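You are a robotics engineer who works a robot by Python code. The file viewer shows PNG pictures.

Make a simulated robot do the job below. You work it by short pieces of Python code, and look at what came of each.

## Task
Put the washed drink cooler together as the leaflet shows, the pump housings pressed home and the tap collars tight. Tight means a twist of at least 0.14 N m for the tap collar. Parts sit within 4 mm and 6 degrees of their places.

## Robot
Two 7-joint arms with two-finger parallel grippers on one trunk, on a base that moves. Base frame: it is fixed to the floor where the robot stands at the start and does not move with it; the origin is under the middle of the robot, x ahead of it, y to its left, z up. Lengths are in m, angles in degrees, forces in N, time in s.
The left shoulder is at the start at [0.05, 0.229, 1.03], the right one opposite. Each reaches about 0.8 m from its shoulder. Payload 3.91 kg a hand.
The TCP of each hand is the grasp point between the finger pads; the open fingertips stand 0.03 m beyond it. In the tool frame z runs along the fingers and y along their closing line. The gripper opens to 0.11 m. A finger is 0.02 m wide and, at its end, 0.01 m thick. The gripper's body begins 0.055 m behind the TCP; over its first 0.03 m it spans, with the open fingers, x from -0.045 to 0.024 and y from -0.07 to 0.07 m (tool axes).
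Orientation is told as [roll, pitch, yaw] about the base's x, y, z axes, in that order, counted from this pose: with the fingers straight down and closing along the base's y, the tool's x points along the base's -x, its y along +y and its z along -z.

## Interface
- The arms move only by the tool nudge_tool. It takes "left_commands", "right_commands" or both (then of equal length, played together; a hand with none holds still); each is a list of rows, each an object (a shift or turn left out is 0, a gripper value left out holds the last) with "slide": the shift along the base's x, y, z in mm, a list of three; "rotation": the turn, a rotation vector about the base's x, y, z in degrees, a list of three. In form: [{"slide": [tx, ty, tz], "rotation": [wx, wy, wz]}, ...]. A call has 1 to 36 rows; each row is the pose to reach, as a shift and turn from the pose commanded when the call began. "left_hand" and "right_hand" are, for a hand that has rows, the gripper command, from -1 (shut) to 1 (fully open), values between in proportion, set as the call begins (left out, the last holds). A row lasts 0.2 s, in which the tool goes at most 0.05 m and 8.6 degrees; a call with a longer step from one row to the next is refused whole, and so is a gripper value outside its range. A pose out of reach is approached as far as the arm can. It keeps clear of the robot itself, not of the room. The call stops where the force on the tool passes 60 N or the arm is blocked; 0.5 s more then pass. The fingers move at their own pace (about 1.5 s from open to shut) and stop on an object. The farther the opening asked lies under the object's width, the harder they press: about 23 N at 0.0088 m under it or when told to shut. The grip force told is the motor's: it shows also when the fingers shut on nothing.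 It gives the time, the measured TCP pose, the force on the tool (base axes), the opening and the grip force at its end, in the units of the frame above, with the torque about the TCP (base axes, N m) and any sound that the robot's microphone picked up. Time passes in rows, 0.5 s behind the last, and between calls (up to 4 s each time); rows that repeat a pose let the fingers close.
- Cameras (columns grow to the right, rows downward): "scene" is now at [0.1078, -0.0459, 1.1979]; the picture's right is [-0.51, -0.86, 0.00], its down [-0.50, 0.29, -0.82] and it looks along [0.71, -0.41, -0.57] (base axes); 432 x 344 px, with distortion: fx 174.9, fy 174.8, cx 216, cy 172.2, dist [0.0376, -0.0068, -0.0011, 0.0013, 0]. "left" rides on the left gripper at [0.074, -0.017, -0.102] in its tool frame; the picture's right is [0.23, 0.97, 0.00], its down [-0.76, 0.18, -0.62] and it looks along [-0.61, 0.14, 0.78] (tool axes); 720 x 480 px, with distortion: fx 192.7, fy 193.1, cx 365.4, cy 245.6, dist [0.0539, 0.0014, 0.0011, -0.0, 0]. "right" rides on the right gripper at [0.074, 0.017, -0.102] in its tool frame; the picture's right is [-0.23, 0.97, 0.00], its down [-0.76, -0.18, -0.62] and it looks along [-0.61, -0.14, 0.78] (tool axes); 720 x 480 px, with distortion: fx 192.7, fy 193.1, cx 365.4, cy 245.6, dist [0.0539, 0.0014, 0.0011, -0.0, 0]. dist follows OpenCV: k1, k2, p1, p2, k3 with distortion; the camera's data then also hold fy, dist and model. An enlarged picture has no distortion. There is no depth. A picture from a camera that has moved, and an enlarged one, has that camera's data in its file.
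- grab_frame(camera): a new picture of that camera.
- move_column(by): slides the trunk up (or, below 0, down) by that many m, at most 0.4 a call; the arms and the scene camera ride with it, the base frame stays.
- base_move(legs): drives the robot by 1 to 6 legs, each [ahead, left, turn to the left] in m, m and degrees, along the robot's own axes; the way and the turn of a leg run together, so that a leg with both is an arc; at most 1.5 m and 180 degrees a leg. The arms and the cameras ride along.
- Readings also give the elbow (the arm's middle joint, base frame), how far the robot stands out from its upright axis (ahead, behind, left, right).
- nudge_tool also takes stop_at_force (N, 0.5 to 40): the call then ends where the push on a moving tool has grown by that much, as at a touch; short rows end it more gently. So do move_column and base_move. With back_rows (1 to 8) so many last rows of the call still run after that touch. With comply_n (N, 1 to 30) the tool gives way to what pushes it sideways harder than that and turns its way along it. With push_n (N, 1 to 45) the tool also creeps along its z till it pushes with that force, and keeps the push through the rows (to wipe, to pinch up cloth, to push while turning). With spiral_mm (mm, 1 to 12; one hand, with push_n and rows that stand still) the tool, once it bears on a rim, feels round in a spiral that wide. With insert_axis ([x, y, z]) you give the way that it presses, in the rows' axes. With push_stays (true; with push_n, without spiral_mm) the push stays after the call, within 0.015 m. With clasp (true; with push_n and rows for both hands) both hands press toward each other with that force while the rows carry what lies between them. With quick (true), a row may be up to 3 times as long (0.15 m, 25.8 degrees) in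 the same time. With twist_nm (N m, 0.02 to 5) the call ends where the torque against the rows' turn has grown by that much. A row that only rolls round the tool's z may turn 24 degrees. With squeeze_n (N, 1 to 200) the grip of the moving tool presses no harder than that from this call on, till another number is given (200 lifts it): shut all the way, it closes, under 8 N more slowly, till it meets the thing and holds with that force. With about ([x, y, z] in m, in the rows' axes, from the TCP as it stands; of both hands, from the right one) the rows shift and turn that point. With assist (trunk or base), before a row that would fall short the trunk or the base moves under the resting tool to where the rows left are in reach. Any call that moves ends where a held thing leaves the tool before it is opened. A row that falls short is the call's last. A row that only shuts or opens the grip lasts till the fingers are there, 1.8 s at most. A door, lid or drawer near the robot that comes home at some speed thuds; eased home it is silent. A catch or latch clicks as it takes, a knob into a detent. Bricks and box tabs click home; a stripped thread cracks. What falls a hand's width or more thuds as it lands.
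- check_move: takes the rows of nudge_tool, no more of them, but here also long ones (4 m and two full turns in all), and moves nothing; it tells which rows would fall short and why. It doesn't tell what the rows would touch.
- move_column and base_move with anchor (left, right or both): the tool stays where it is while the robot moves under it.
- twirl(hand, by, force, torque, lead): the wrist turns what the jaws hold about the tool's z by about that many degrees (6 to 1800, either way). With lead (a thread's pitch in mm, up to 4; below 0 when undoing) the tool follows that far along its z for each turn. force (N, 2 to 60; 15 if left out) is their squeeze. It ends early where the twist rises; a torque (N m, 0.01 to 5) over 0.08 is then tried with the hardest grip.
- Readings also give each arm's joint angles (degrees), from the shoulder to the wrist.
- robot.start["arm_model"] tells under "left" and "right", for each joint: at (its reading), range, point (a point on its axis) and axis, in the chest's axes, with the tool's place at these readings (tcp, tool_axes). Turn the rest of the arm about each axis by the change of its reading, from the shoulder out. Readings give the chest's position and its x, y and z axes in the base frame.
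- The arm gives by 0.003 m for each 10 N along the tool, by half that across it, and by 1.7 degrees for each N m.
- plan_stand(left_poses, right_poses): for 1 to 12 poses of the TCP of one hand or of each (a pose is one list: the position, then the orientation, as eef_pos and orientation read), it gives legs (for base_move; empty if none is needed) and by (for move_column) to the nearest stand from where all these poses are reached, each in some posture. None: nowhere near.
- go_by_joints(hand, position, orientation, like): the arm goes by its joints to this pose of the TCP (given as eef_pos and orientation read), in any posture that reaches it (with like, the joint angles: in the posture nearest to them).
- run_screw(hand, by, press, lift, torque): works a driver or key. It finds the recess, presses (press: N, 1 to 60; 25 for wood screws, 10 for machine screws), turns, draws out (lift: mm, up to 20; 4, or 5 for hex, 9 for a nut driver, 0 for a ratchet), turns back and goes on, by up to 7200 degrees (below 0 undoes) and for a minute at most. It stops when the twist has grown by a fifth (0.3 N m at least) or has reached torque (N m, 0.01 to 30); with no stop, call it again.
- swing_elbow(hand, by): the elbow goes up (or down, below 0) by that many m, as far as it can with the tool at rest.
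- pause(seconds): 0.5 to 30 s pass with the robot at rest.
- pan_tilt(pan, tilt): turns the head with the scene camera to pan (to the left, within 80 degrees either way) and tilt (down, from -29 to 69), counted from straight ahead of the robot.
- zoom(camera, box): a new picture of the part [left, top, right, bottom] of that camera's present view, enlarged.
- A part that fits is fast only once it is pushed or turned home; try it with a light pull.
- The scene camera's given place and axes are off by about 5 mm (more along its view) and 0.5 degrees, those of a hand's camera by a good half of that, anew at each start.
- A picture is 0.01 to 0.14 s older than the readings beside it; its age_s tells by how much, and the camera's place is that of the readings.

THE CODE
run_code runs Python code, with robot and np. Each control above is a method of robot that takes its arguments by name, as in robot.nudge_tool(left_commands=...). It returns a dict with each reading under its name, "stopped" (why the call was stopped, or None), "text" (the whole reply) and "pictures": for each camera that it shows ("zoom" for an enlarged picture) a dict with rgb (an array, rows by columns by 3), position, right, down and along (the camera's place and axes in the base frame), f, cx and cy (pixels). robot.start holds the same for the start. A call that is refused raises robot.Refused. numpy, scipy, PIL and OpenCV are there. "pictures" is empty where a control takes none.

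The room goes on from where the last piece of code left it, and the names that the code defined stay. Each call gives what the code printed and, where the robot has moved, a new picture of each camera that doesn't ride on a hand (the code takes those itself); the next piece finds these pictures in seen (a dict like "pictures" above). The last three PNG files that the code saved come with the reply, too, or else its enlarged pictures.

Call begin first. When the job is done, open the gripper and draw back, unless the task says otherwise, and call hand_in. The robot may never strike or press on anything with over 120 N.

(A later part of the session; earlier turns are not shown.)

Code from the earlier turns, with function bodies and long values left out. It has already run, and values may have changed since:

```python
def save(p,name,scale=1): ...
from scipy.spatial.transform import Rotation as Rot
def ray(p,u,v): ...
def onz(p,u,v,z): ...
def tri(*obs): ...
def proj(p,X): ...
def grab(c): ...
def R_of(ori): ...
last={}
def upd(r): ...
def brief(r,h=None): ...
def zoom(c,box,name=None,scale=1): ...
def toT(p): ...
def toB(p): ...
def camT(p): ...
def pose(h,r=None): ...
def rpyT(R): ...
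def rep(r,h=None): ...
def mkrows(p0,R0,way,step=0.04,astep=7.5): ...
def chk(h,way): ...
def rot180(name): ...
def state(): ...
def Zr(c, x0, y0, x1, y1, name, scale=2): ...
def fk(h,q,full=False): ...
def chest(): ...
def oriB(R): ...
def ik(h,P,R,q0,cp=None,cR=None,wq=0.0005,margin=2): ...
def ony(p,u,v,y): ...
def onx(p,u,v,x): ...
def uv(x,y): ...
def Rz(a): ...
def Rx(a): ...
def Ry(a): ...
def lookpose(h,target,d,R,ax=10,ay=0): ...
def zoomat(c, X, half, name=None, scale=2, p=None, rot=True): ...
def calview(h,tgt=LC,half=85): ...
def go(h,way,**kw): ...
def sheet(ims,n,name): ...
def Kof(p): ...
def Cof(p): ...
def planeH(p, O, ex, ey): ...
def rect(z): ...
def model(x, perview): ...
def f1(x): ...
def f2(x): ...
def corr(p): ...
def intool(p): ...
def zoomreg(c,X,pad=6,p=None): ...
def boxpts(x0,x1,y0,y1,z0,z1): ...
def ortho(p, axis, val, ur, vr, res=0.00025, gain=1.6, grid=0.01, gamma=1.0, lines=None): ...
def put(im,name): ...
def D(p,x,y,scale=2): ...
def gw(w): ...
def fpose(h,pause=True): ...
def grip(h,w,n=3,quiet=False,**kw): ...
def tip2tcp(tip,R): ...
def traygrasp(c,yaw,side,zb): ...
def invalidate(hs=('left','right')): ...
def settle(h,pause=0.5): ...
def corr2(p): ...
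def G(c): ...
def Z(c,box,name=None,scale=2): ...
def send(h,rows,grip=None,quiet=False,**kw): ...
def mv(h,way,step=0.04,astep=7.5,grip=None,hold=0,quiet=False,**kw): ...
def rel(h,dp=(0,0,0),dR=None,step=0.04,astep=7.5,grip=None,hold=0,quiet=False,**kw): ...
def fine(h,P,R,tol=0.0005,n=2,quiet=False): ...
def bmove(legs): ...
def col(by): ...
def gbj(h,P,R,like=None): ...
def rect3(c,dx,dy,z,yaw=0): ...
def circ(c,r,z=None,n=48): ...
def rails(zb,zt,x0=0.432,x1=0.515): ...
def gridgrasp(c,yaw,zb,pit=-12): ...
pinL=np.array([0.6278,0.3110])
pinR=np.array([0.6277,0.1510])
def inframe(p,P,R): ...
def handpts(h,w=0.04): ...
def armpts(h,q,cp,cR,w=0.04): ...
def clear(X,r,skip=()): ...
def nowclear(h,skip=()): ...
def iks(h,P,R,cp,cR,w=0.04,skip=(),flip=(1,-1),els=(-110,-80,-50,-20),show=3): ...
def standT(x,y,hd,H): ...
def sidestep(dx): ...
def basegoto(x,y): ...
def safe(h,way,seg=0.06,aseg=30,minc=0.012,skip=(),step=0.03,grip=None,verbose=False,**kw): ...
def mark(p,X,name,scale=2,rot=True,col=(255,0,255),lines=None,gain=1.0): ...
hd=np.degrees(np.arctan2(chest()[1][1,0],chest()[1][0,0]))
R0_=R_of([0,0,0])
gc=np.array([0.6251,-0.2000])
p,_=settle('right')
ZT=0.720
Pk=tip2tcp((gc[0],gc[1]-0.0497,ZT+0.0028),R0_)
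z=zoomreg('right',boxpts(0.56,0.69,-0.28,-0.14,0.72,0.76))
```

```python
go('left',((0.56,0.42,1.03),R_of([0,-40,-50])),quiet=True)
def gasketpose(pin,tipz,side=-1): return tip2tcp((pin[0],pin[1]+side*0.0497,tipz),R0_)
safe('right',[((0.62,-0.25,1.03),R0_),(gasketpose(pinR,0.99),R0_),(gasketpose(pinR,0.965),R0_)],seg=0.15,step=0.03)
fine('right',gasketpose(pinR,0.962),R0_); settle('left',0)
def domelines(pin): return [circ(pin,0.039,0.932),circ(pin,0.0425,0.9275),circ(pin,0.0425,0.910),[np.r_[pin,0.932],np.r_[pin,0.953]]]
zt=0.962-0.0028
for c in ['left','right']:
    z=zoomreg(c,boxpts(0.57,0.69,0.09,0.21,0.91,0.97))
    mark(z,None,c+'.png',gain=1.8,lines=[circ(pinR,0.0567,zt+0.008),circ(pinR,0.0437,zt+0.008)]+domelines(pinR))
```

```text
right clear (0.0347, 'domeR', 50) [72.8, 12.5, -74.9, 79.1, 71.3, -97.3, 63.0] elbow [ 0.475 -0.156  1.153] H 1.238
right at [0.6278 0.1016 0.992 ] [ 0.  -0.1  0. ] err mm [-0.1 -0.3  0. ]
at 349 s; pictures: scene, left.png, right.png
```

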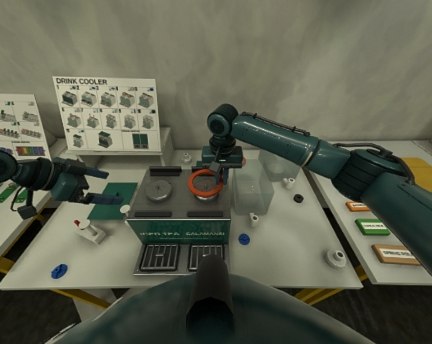

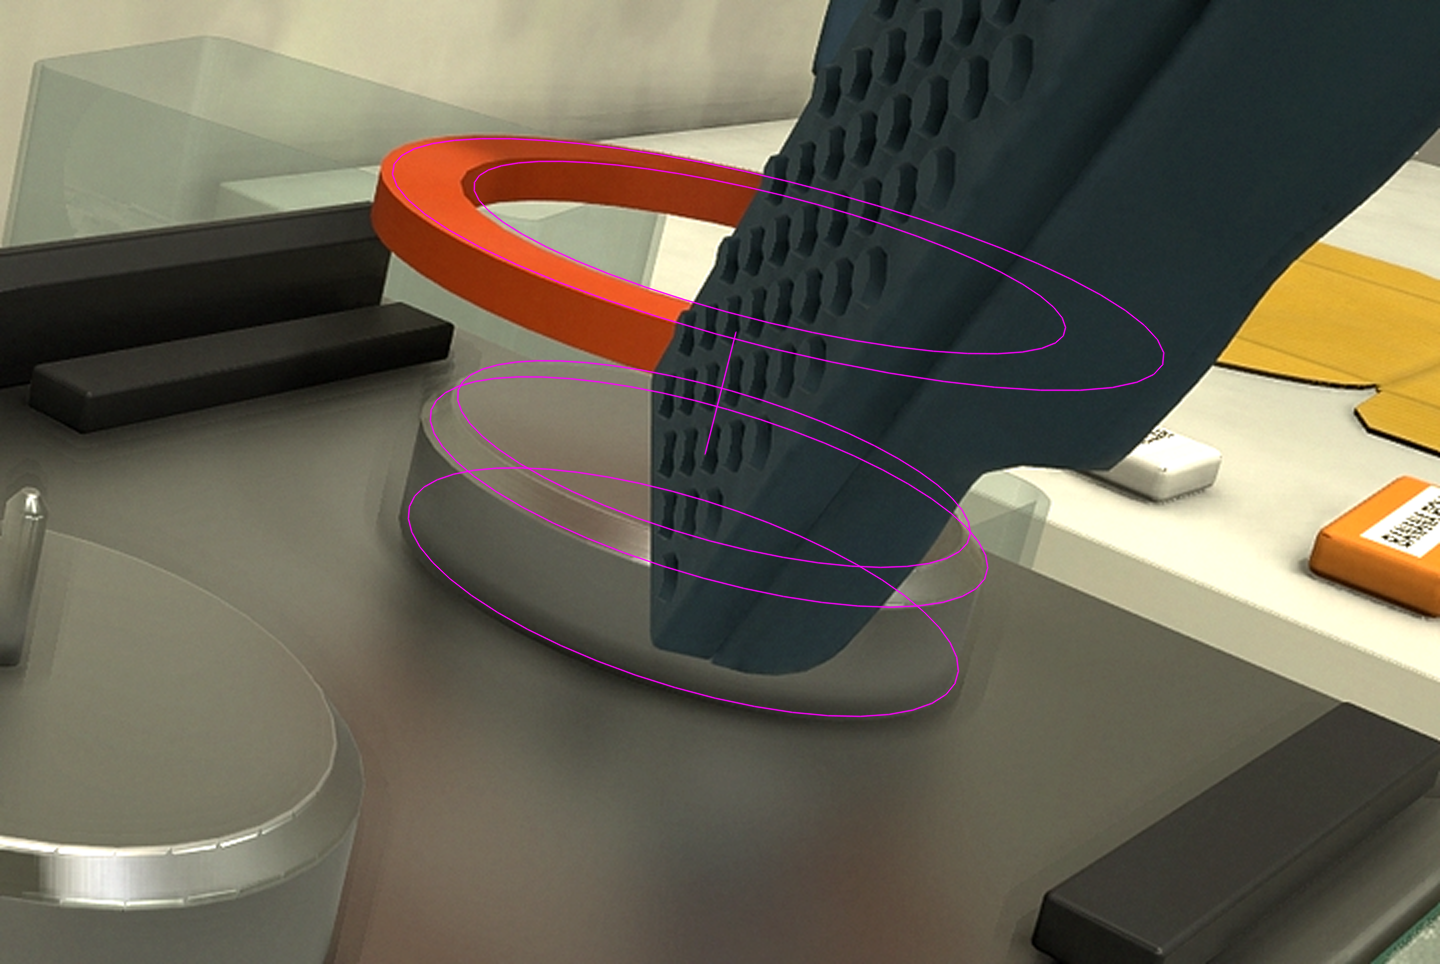

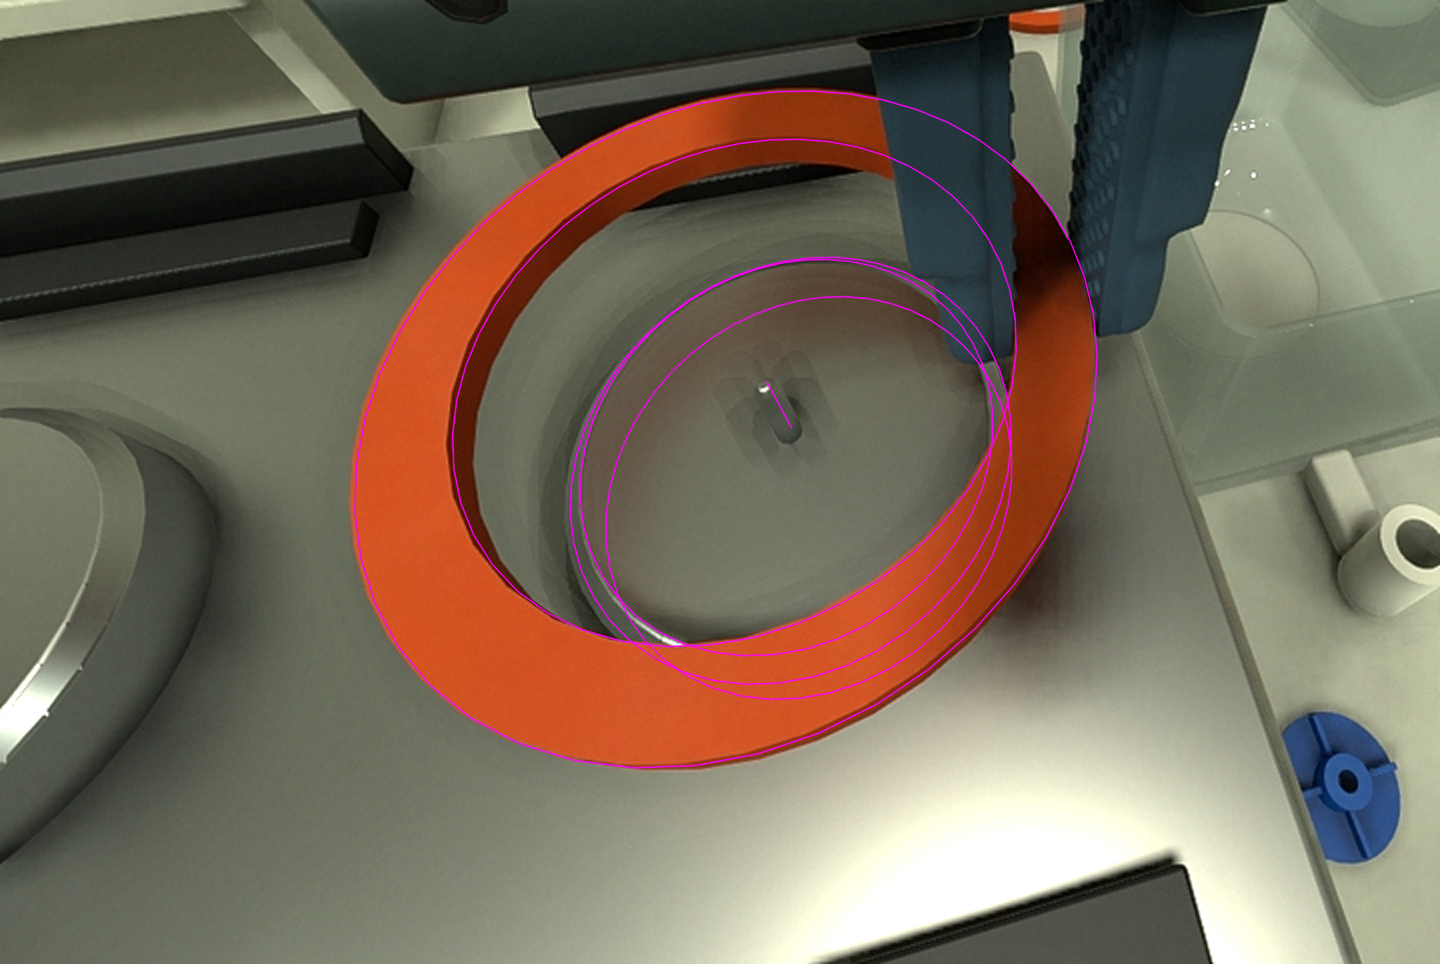

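```python
rel('left',(-0.01,0,0),dR=Rz(-12)@Rot.from_rotvec(Rz(-50)@np.array([0,-12,0]),degrees=True).as_matrix(),quiet=True)
mv('right',(gasketpose(pinR,0.940),R0_),step=0.008,quiet=True); fine('right',gasketpose(pinR,0.940),R0_)
r=rel('right',(0,0,-0.011),step=0.001,stop_at_force=2.5)
p,_=settle('right'); print('tip z',p[2]-0.03); settle('left',0)
for c in ['left','right']:
    z=zoomreg(c,boxpts(0.57,0.69,0.09,0.21,0.91,0.95))
    mark(z,None,c+'.png',gain=1.8)
```

```text
right at [0.6276 0.1013 0.97  ] [ 0.1 -0.  -0.1] err mm [ 0.1 -0.  -0. ]
right T [0.6285 0.1022 0.9619] rpy [ 0.1 -0.1 -0.1] F [-0.2  0.1  0.3] M [0.01 0.01 0.  ] w 0.0128 g 23.0
STOPPED stopped in row 11 (right hand): the force on the tool changed by as much as was asked; the commanded pose now lies on the row's line, as far along as the tool got
   right joints allow a turn about the tool's z of: [130.0, -230.0] | stopped in row 11 (right hand): the force on the tool changed by as much as was asked; the commanded pose now lies on the row's line, as far along as the tool got
tip z 0.9321543593406152
at 354 s; pictures: scene, left.png, right.png
```

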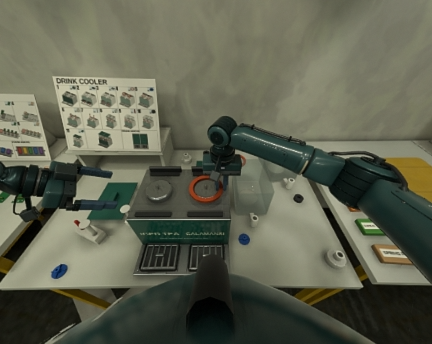

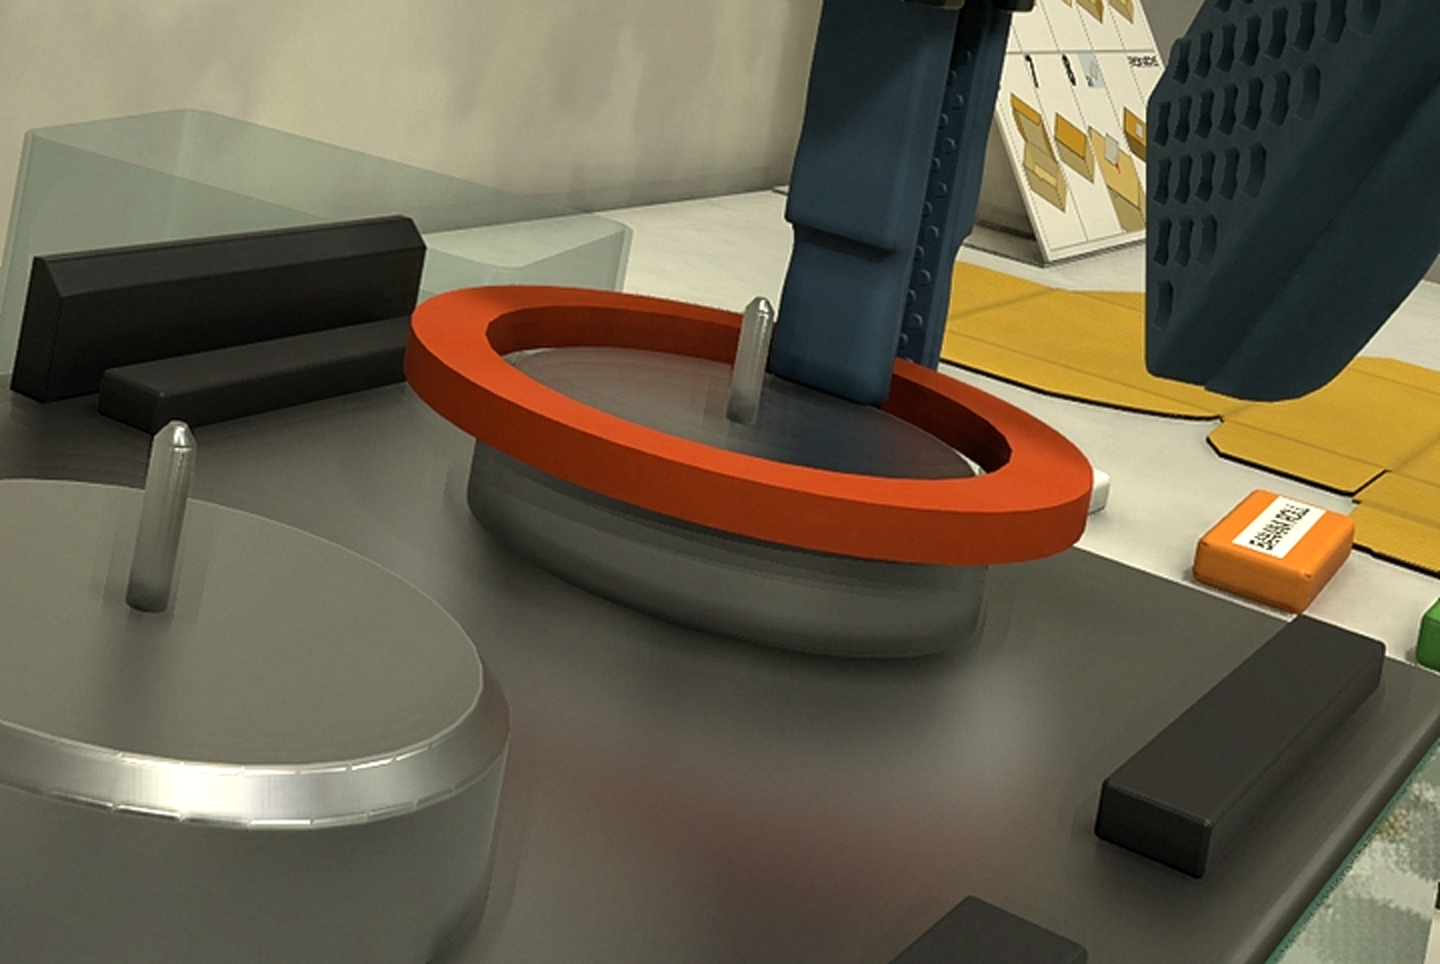

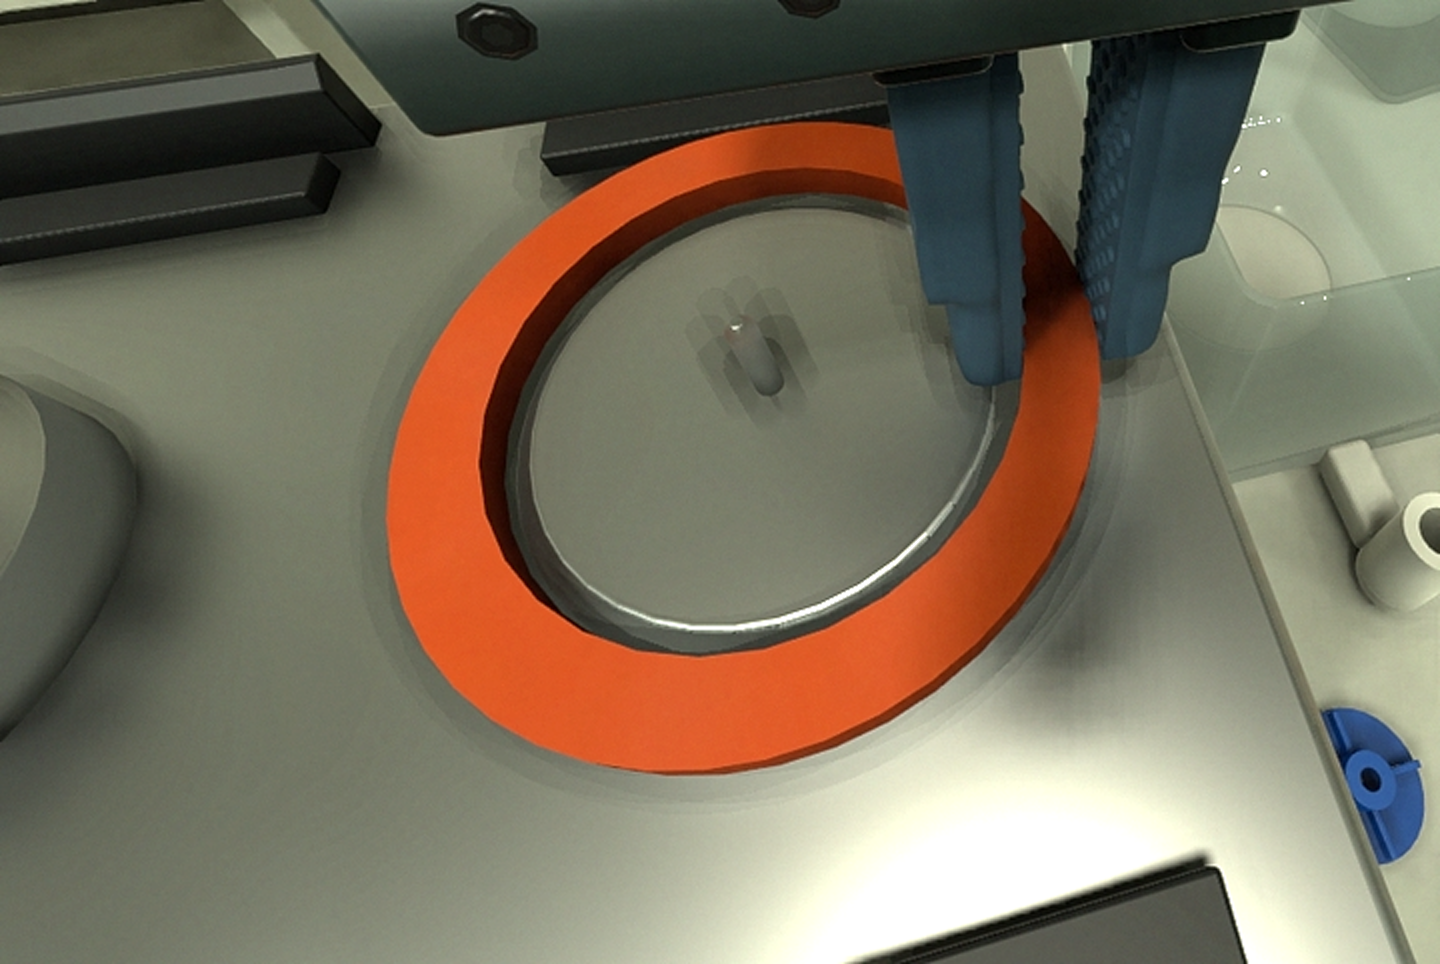

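```python
rel('right',(0,0,0.0007),quiet=True)
grip('right',0.024,n=3)
rel('right',(0,0,0.04),step=0.01,quiet=True); settle('right')
for c in ['left','right']:
    z=zoomreg(c,boxpts(0.57,0.69,0.09,0.21,0.91,0.95))
    mark(z,None,c+'.png',gain=1.8,lines=[circ(pinR,0.0567,0.918)])
```

```text
right T [0.6284 0.1023 0.9619] rpy [ 0.1 -0.1 -0.1] F [-0.1 -0.2  0.2] M [ 0.03 -0.01 -0.01] w 0.0241 g 0.0
   right joints allow a turn about the tool's z of: [130.0, -230.0]
at 358 s; pictures: scene, left.png, right.png
```

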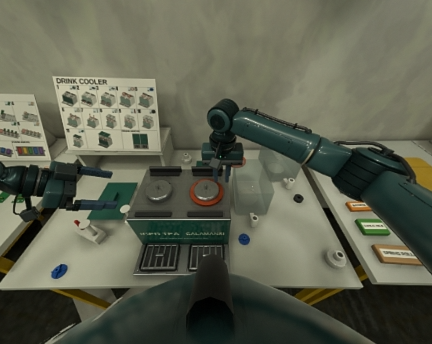

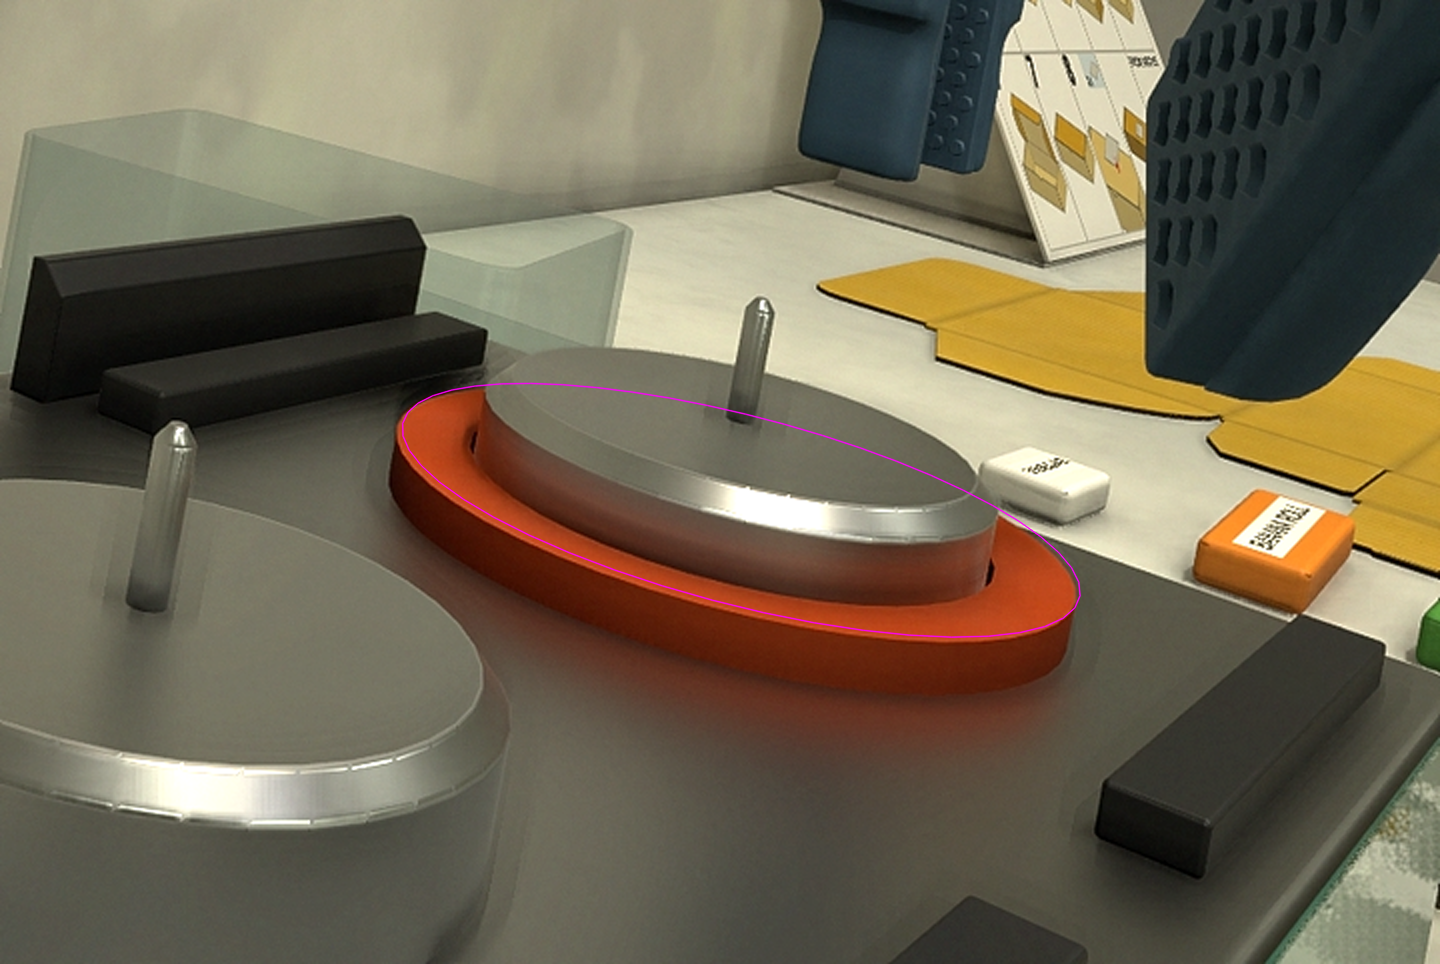

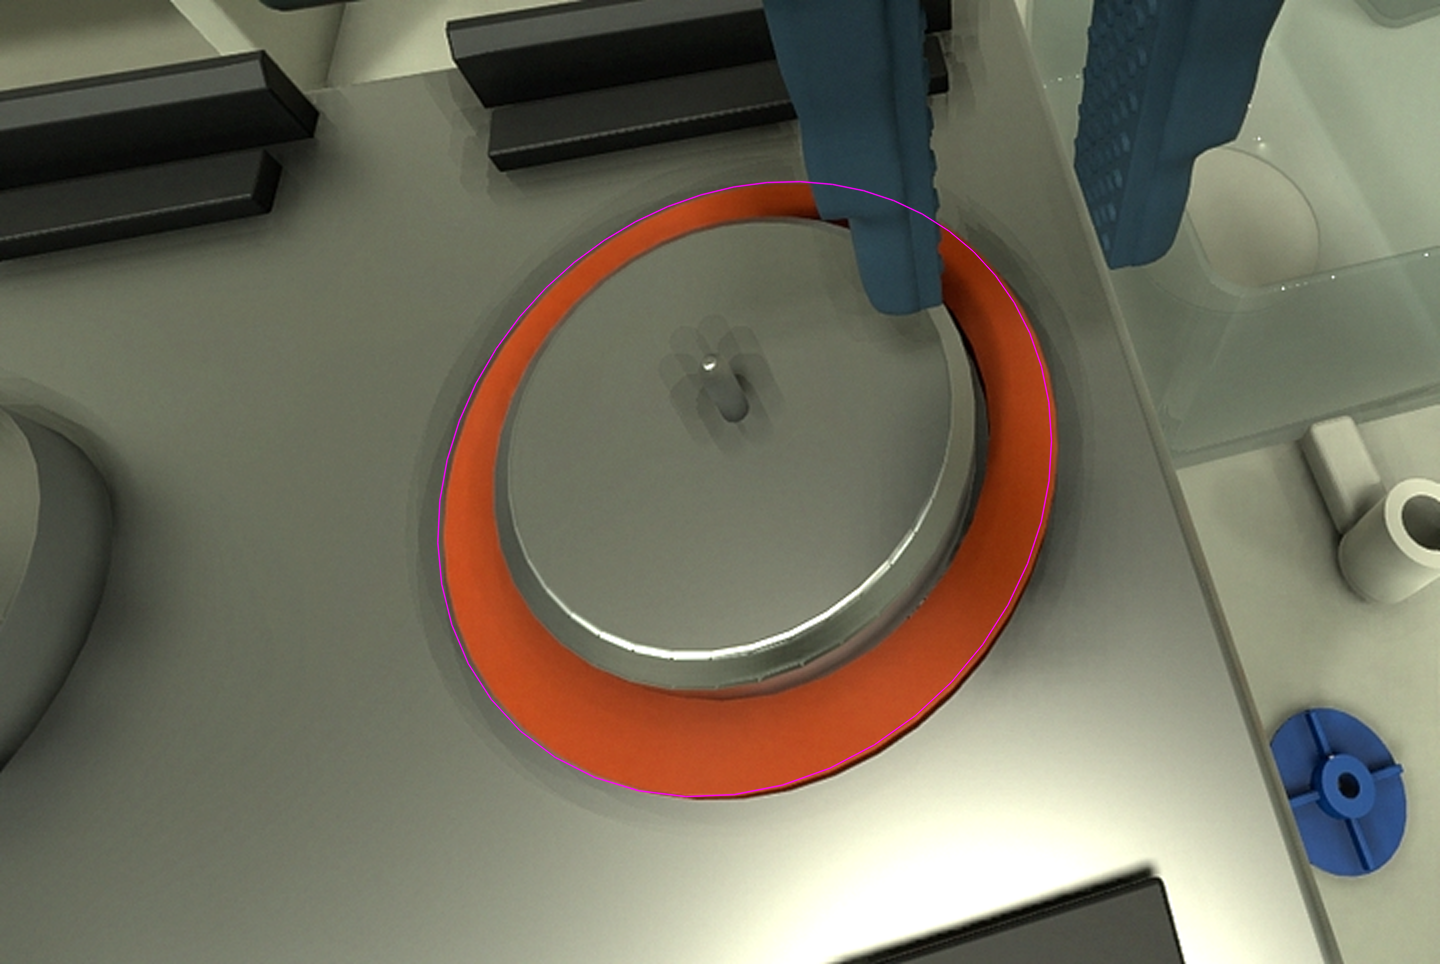

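```python
def heading(): return np.degrees(np.arctan2(chest()[1][1,0],chest()[1][0,0]))
go('right',[((0.6,0.05,1.1),R0_),((0.55,-0.1,1.15),R_of([0,-15,10]))],quiet=True,grip=gw(0.03))
go('left',((0.52,0.42,1.15),R_of([0,-15,-10])),quiet=True)
basegoto(0.05,0.06); bmove([[0,0,85-heading()]]); basegoto(0.17,0.06); basegoto(0.19,0.06)
col(1.17-chest()[0][2])
gf=np.array([1.0063,0.0071]); R90=R_of([0,0,90])
Pk=tip2tcp((gf[0]-0.0497,gf[1],ZT+0.0028),R90)
iks('right',Pk,R90,*chest(),w=0.03,flip=(1,))
rep(state()); print(last['right_joint angles'])
```

```text
base [0.0493 0.0587 1.2391] heading -0.1 None
  took 1.5
base [0.0494 0.059  1.2391] heading 84.6 None
base [0.1686 0.0606 1.2386] heading 84.4 None
  took 1.8
base [0.1806 0.0604 1.2388] heading 84.4 stopped in leg 1: the robot was blocked (the scanner: something stands in the base's way); the commanded pose is now the measured one
  took 2.7
chest [0.182  0.0595 1.1706] None
    (0.0238, 'table', 47) [-50.  64.  28.  35. 100. -63. -79.] [ 0.689 -0.024  1.076]
    (0.0238, 'table', 47) [-44.  60.  39.  35.  84. -68. -79.] [ 0.68  -0.027  1.056]
left T [-0.0808  0.4774  1.0814] rpy [ -0.  -15.1  74.4] F [ 0.  -0.4 -0.1] M [ 0.01 -0.02  0.  ] w 0.11 g 0.0
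right T [0.4414 0.4578 1.0808] rpy [ -0.3 -14.7  94.6] F [0.3 0.  0.3] M [-0.01  0.01  0.01] w 0.03 g 0.0
   stops so far: 1
[89.0, 57.0, -69.6, 120.6, 87.5, -98.5, 52.1]
at 374 s; pictures: scene
```

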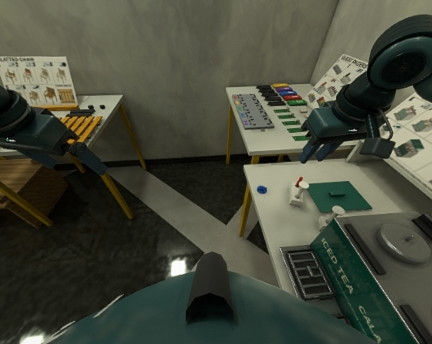

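```python
q,e,ea=ik('right',Pk,R90,[80,100,-130,50,110,-50,-60]); print(q,e,clear(*armpts('right',q,*chest(),0.03)))
ok=safe('right',[((0.65,0.3,1.08),R90),((0.85,0.08,1.05),R90),((Pk[0],Pk[1],0.95),R90)],seg=0.1,verbose=True)
settle('right')
z=zoomreg('right',boxpts(0.93,1.11,-0.08,0.22,0.72,0.74)); mark(z,None,'z.png',gain=1.5)
put(ortho(z,'z',0.728,(-0.07,0.09),(0.93,1.08),res=0.0002,gain=1.5),'o.png')
```

```text
[  64.1952   96.7089 -145.       52.1225  162.      -38.5353  -87.5456] 0.019014956231949664 (0.0278, 'bowl1', 35)
[0.511 0.405 1.081] (0.139, 'domeL', 47) [87.3, 72.3, -66.4, 125.0, 94.6, -100.6, 43.8] [0.713 0.169 1.172]
[0.58  0.353 1.08 ] (0.1218, 'domeL', 47) [85.7, 87.2, -64.3, 125.0, 99.7, -103.3, 31.6] [0.727 0.09  1.178]
[0.65 0.3  1.08] (0.1204, 'domeL', 47) [85.7, 100.4, -65.5, 121.3, 101.7, -106.7, 17.3] [0.717 0.02  1.179]
[0.717 0.227 1.07 ] (0.1193, 'domeR', 50) [79.7, 117.9, -65.4, 118.5, 101.9, -101.1, -2.8] [ 0.684 -0.066  1.2  ]
[0.783 0.153 1.06 ] (0.1152, 'stops', 50) [80.5, 129.0, -71.7, 109.9, 99.5, -98.2, -23.0] [ 0.647 -0.111  1.203]
[0.85 0.08 1.05] (0.133, 'stops', 50) [81.8, 132.6, -76.1, 94.9, 96.4, -97.4, -42.3] [ 0.634 -0.127  1.201]
[0.903 0.044 1.   ] (0.1216, 'bowl1', 50) [84.0, 129.3, -85.9, 80.3, 93.9, -90.3, -54.5] [ 0.65  -0.116  1.188]
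[0.957 0.007 0.95 ] (0.1025, 'bowl1', 50) [88.5, 121.6, -95.9, 58.9, 94.5, -84.5, -68.6] [ 0.672 -0.085  1.17 ]
right clear (0.1025, 'bowl1', 50) [88.5, 121.6, -95.9, 58.9, 94.5, -84.5, -68.6] elbow [ 0.672 -0.085  1.17 ] H 1.169
at 384 s; pictures: scene, z.png, o.png
```

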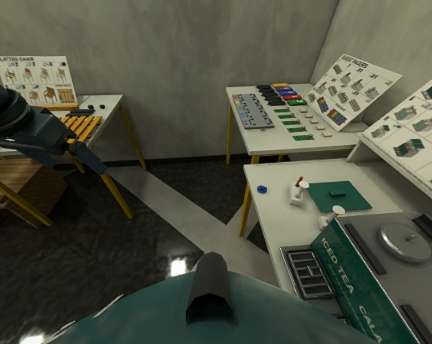

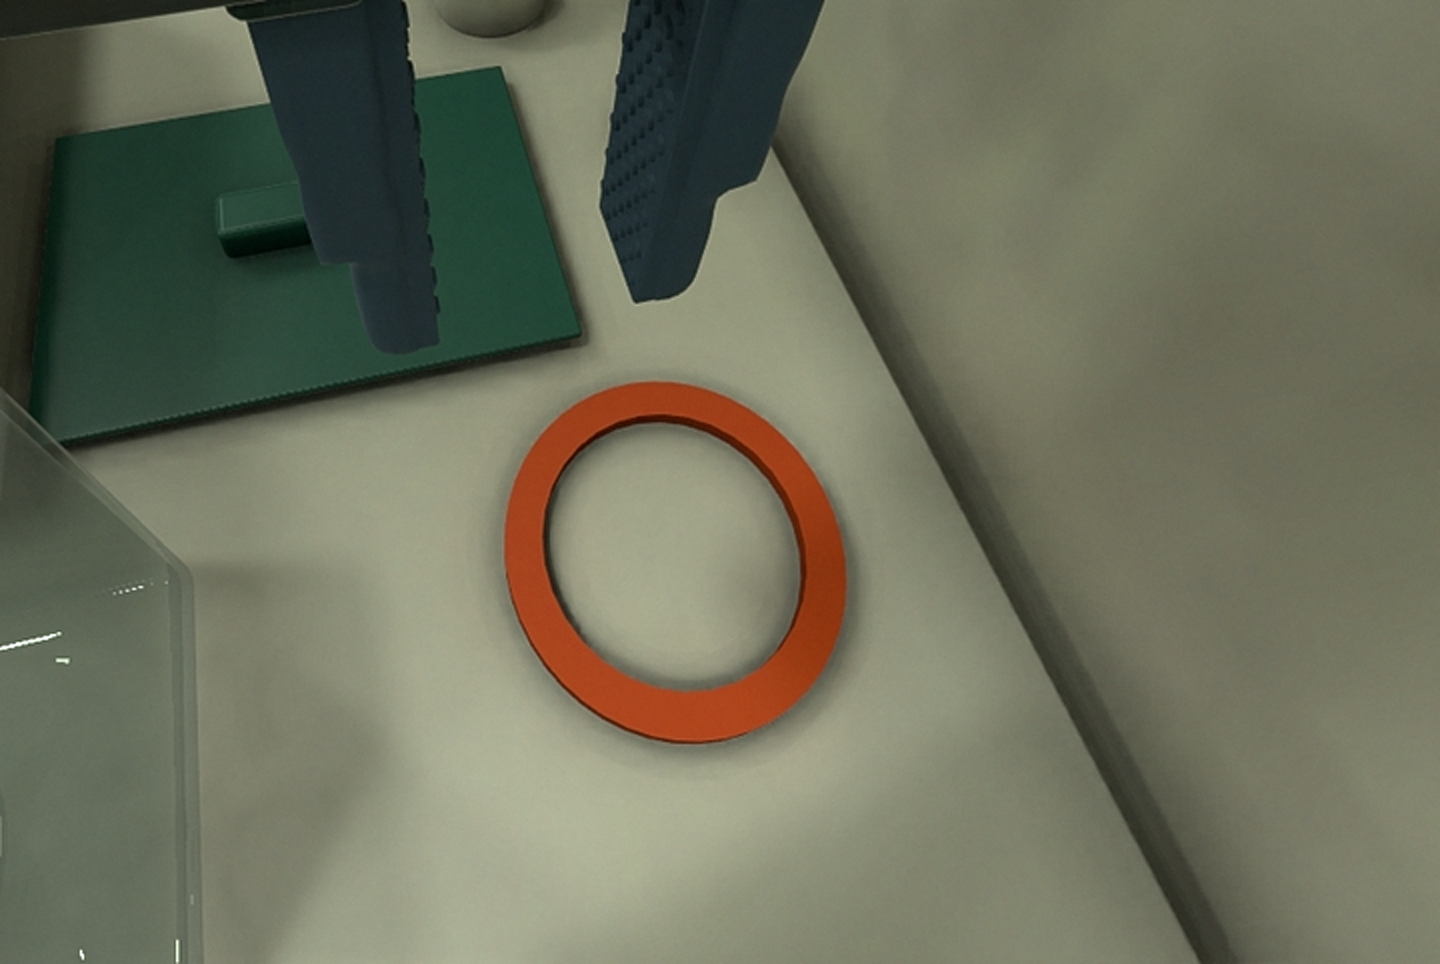

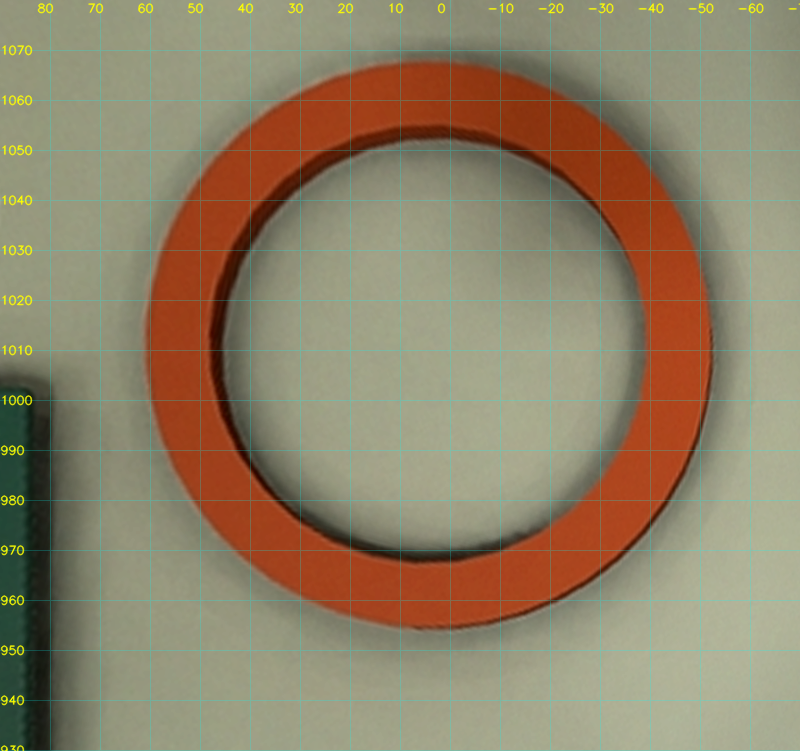

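```python
gf=np.array([1.0112,0.0043]); Pk=tip2tcp((gf[0]-0.0497,gf[1],ZT+0.0028),R90)
col(-0.06)
ok=safe('right',[(Pk+[0,0,0.1],R90),(Pk+[0,0,0.025],R90)],seg=0.04,step=0.02,verbose=True,stop_at_force=8)
if ok:
    fine('right',Pk+[0,0,0.025],R90)
    z=zoomreg('right',boxpts(0.94,1.08,-0.06,0.07,0.72,0.76)); mark(z,None,'z.png',gain=1.8,lines=[circ(gf,0.0567,0.728),circ(gf,0.0437,0.728)])
```

```text
chest [0.1807 0.0595 1.1102] None
[0.962 0.004 0.853] (0.0622, 'bowl1', 8) [94.3, 120.0, -104.5, 55.3, 94.4, -80.0, -70.4] [ 0.674 -0.076  1.091]
[0.962 0.004 0.815] (0.0449, 'bowl2', 43) [99.4, 119.0, -113.3, 53.1, 95.5, -75.3, -71.2] [ 0.677 -0.072  1.081]
[0.962 0.004 0.778] (0.0233, 'bowl2', 43) [106.6, 117.2, -123.5, 48.4, 96.9, -71.2, -73.3] [ 0.688 -0.058  1.062]
right clear (0.0233, 'bowl2', 43) [106.6, 117.2, -123.5, 48.4, 96.9, -71.2, -73.3] elbow [ 0.688 -0.058  1.062] H 1.11
right at [0.9615 0.0043 0.7775] [ 0.   0.1 89.9] err mm [-0.   0.   0.3]
at 393 s; pictures: scene, z.png
```

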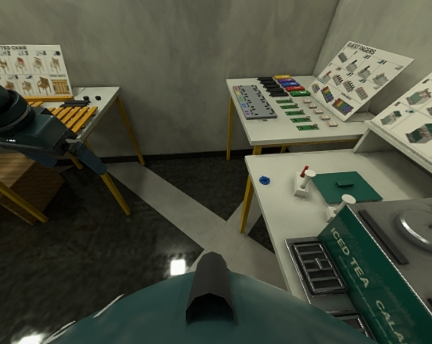

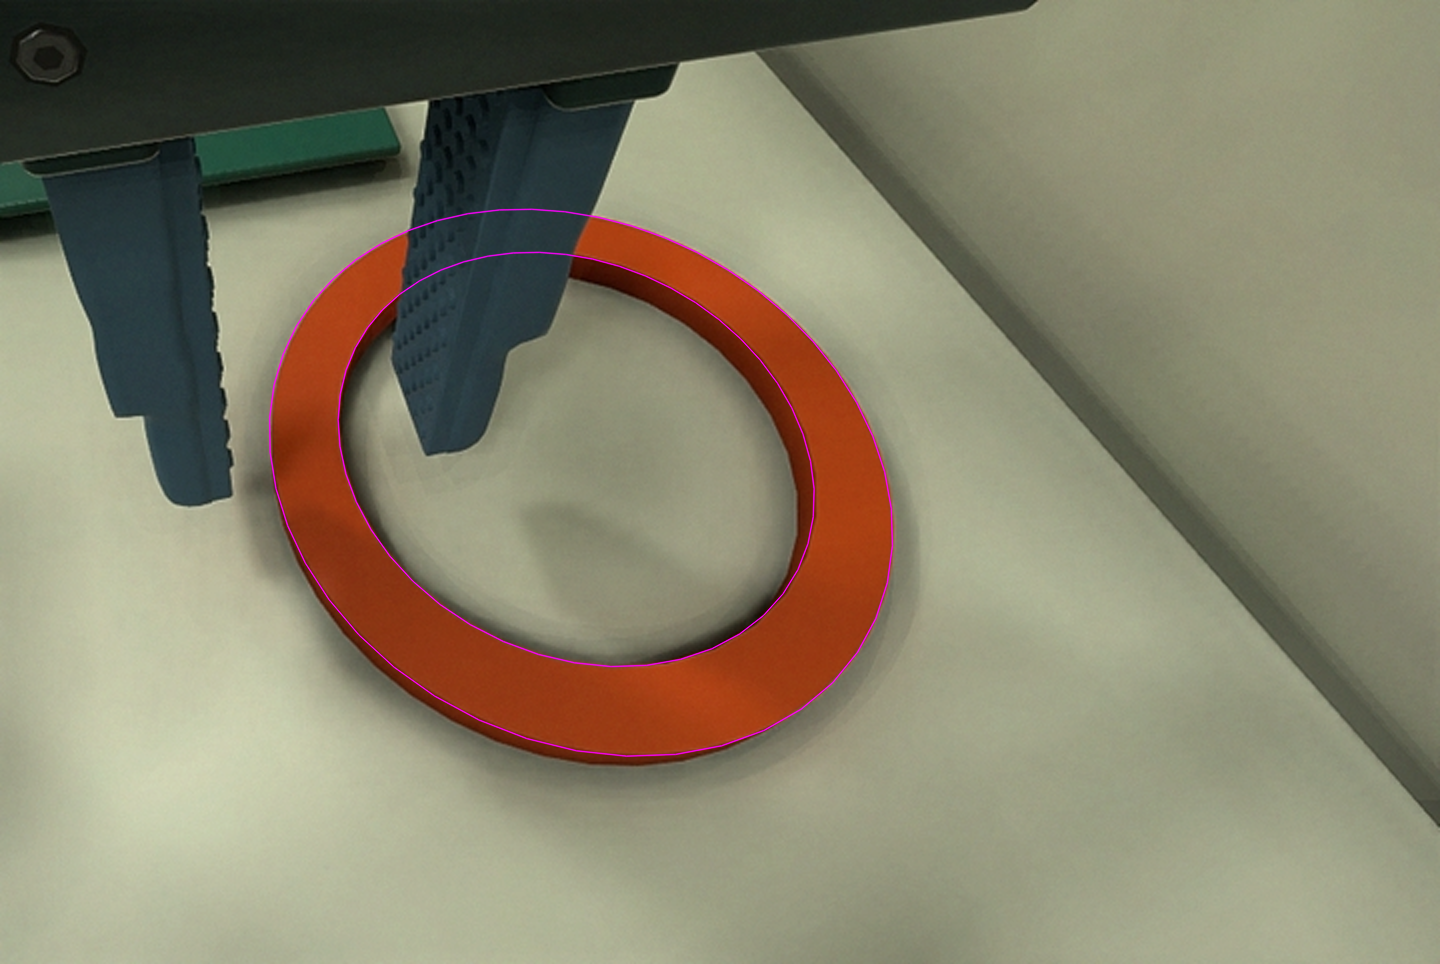

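```python
r=mv('right',(Pk,R90),step=0.006,stop_at_force=4); fine('right',Pk,R90,n=1)
r=grip('right',0,n=5)
assert 0.010<r['right_gripper_width']<0.015
safe('right',(Pk+[0,0,0.15],R90),seg=0.08,step=0.02)
col(0.125)
Pd=tip2tcp((pinL[0]-0.0497,pinL[1],0.962),R90)
ok=safe('right',[((0.85,0.06,1.04),R90),((0.62,0.29,1.04),R90),(Pd+[0,0,0.02],R90)],seg=0.1,verbose=True)
if ok:
    fine('right',Pd+[0,0,0.005],R90) ; fine('right',Pd,R90)
    z=zoomreg('right',boxpts(0.57,0.69,0.25,0.37,0.91,0.97))
    mark(z,None,'z.png',gain=1.8,lines=[circ(pinL,0.0567,zt+0.008),circ(pinL,0.0437,zt+0.008),circ(pinL,0.039,0.932),[np.r_[pinL,0.932],np.r_[pinL,0.953]]])
```

```text
right T [0.9607 0.0035 0.7534] rpy [ 0.1  0.1 90. ] F [ 0.  -0.7 -0.1] M [0.02 0.02 0.  ] w 0.03 g 0.0
   right joints allow a turn about the tool's z of: [250.0, -90.0] | stops so far: 1
right at [0.9613 0.004  0.7529] [ 0.1  0.1 90. ] err mm [ 0.2  0.3 -0.1]
right T [0.9607 0.0035 0.7537] rpy [ 0.1  0.1 90. ] F [ 0.  -0.1 -0.1] M [-0.03 -0.02 -0.01] w 0.0126 g 22.7
   right joints allow a turn about the tool's z of: [250.0, -90.0] | stops so far: 1
right clear (0.0868, 'bowl1', 50) [88.2, 121.0, -93.9, 56.7, 93.8, -86.0, -70.1] elbow [ 0.672 -0.081  1.113] H 1.11
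chest [0.1819 0.0599 1.2358] None
[0.906 0.031 1.033] (0.1568, 'bowl1', 50) [86.5, 130.0, -92.1, 79.6, 93.2, -85.4, -56.1] [ 0.644 -0.119  1.245]
[0.85 0.06 1.04] (0.1337, 'stops', 50) [84.7, 134.9, -90.5, 96.2, 93.1, -85.5, -44.3] [ 0.631 -0.14   1.256]
[0.792 0.118 1.04 ] (0.0977, 'stops', 50) [84.0, 133.9, -89.4, 110.7, 92.5, -85.3, -28.8] [ 0.629 -0.134  1.256]
[0.735 0.175 1.04 ] (0.0934, 'domeR', 50) [83.1, 128.2, -87.3, 121.5, 92.1, -85.7, -12.3] [ 0.654 -0.114  1.252]
[0.678 0.232 1.04 ] (0.0879, 'domeL', 50) [84.3, 118.0, -87.3, 128.6, 90.6, -86.7, 5.0] [ 0.683 -0.068  1.25 ]
[0.62 0.29 1.04] (0.0816, 'domeL', 50) [82.7, 103.4, -84.8, 130.8, 90.1, -87.7, 21.9] [0.712 0.006 1.245]
[0.578 0.311 1.012] (0.0533, 'domeL', 47) [79.2, 95.0, -87.2, 133.0, 85.4, -83.8, 32.7] [0.723 0.051 1.24 ]
right clear (0.0533, 'domeL', 47) [79.2, 95.0, -87.2, 133.0, 85.4, -83.8, 32.7] elbow [0.723 0.051 1.24 ] H 1.236
right at [0.578  0.3111 0.9966] [ 0.   0.2 89.9] err mm [ 0.1 -0.1  0.4]
right at [0.5779 0.311  0.9923] [-0.   0.2 89.9] err mm [ 0.2 -0.  -0.3]
at 413 s; pictures: scene, z.png
```

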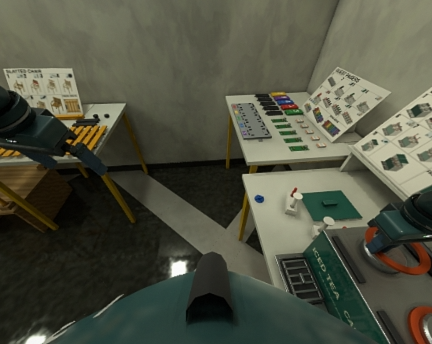

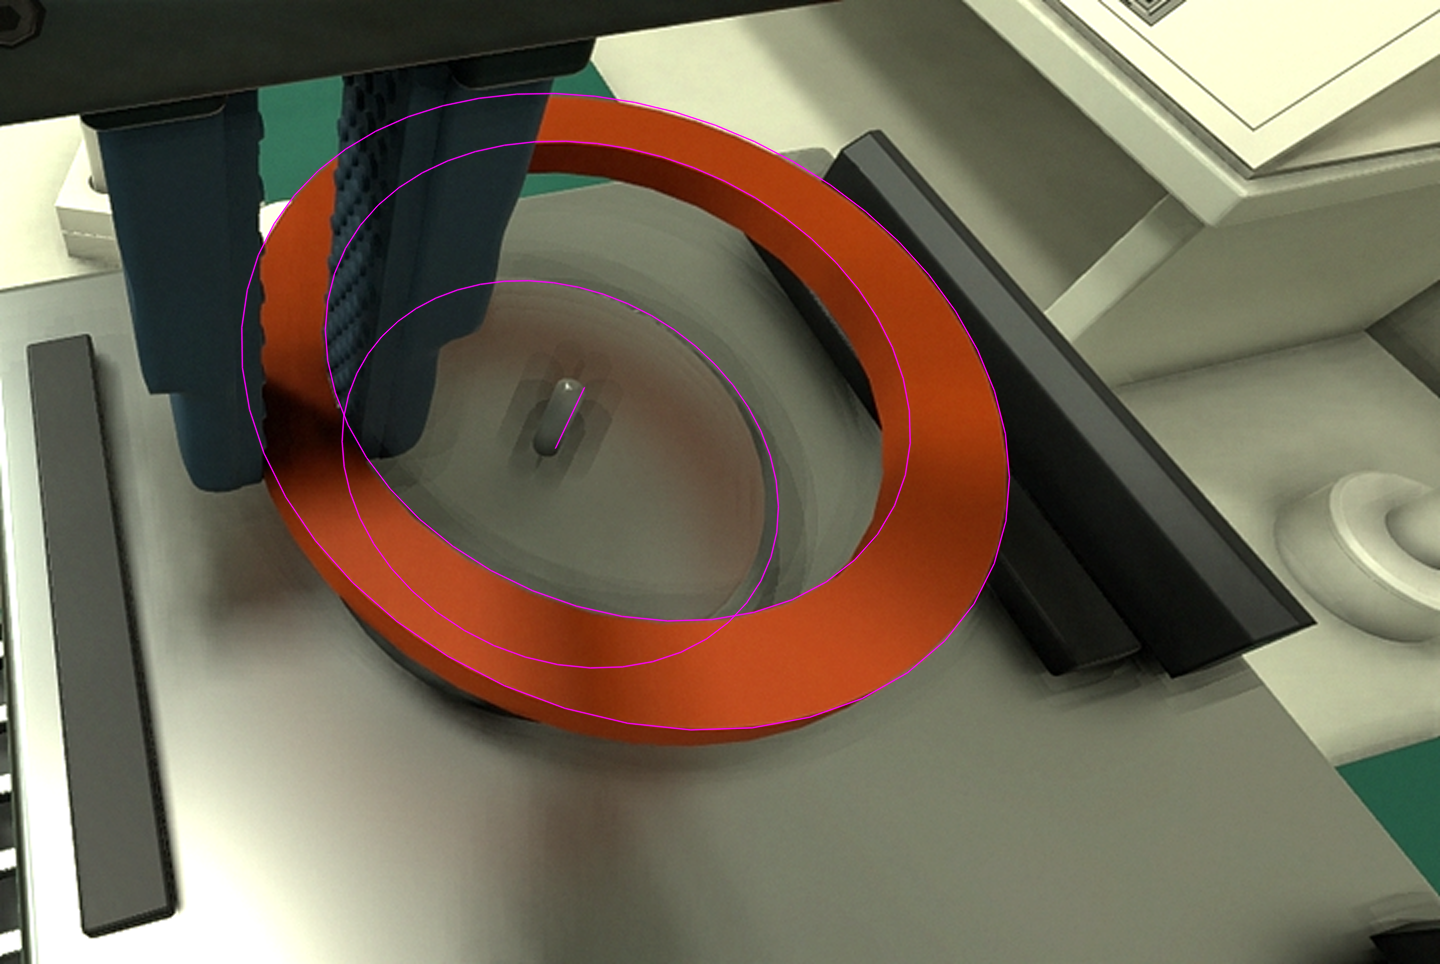

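```python
pb=onz(*D(z,545,445),0.932); pt=onz(*D(z,570,386),0.953); print(pb,pt)
pl=(pb[:2]+pt[:2])/2
Pd=tip2tcp((pl[0]-0.0497,pl[1],0.940),R90)
mv('right',(Pd,R90),step=0.008,quiet=True); fine('right',Pd,R90)
r=rel('right',(0,0,-0.0065),step=0.001,stop_at_force=2.5)
p,_=settle('right'); print('tip z',p[2]-0.03)
z=zoomreg('right',boxpts(0.57,0.69,0.25,0.37,0.91,0.95)); mark(z,None,'z.png',gain=1.8,lines=[circ(pl,0.039,0.932)]);
```

```text
[0.6263 0.312  0.932 ] [0.6256 0.3117 0.953 ]
right at [0.5764 0.3119 0.9698] [-0.   0.2 89.9] err mm [-0.1 -0.1  0.2]
right T [0.577  0.3115 0.9636] rpy [ 0.   0.2 90. ] F [ 0.1 -0.1  0.7] M [0. 0. 0.] w 0.0126 g 23.2
   right joints allow a turn about the tool's z of: [130.0, -200.0] | stops so far: 1
tip z 0.9333848646663137
at 417 s; pictures: scene, z.png
```

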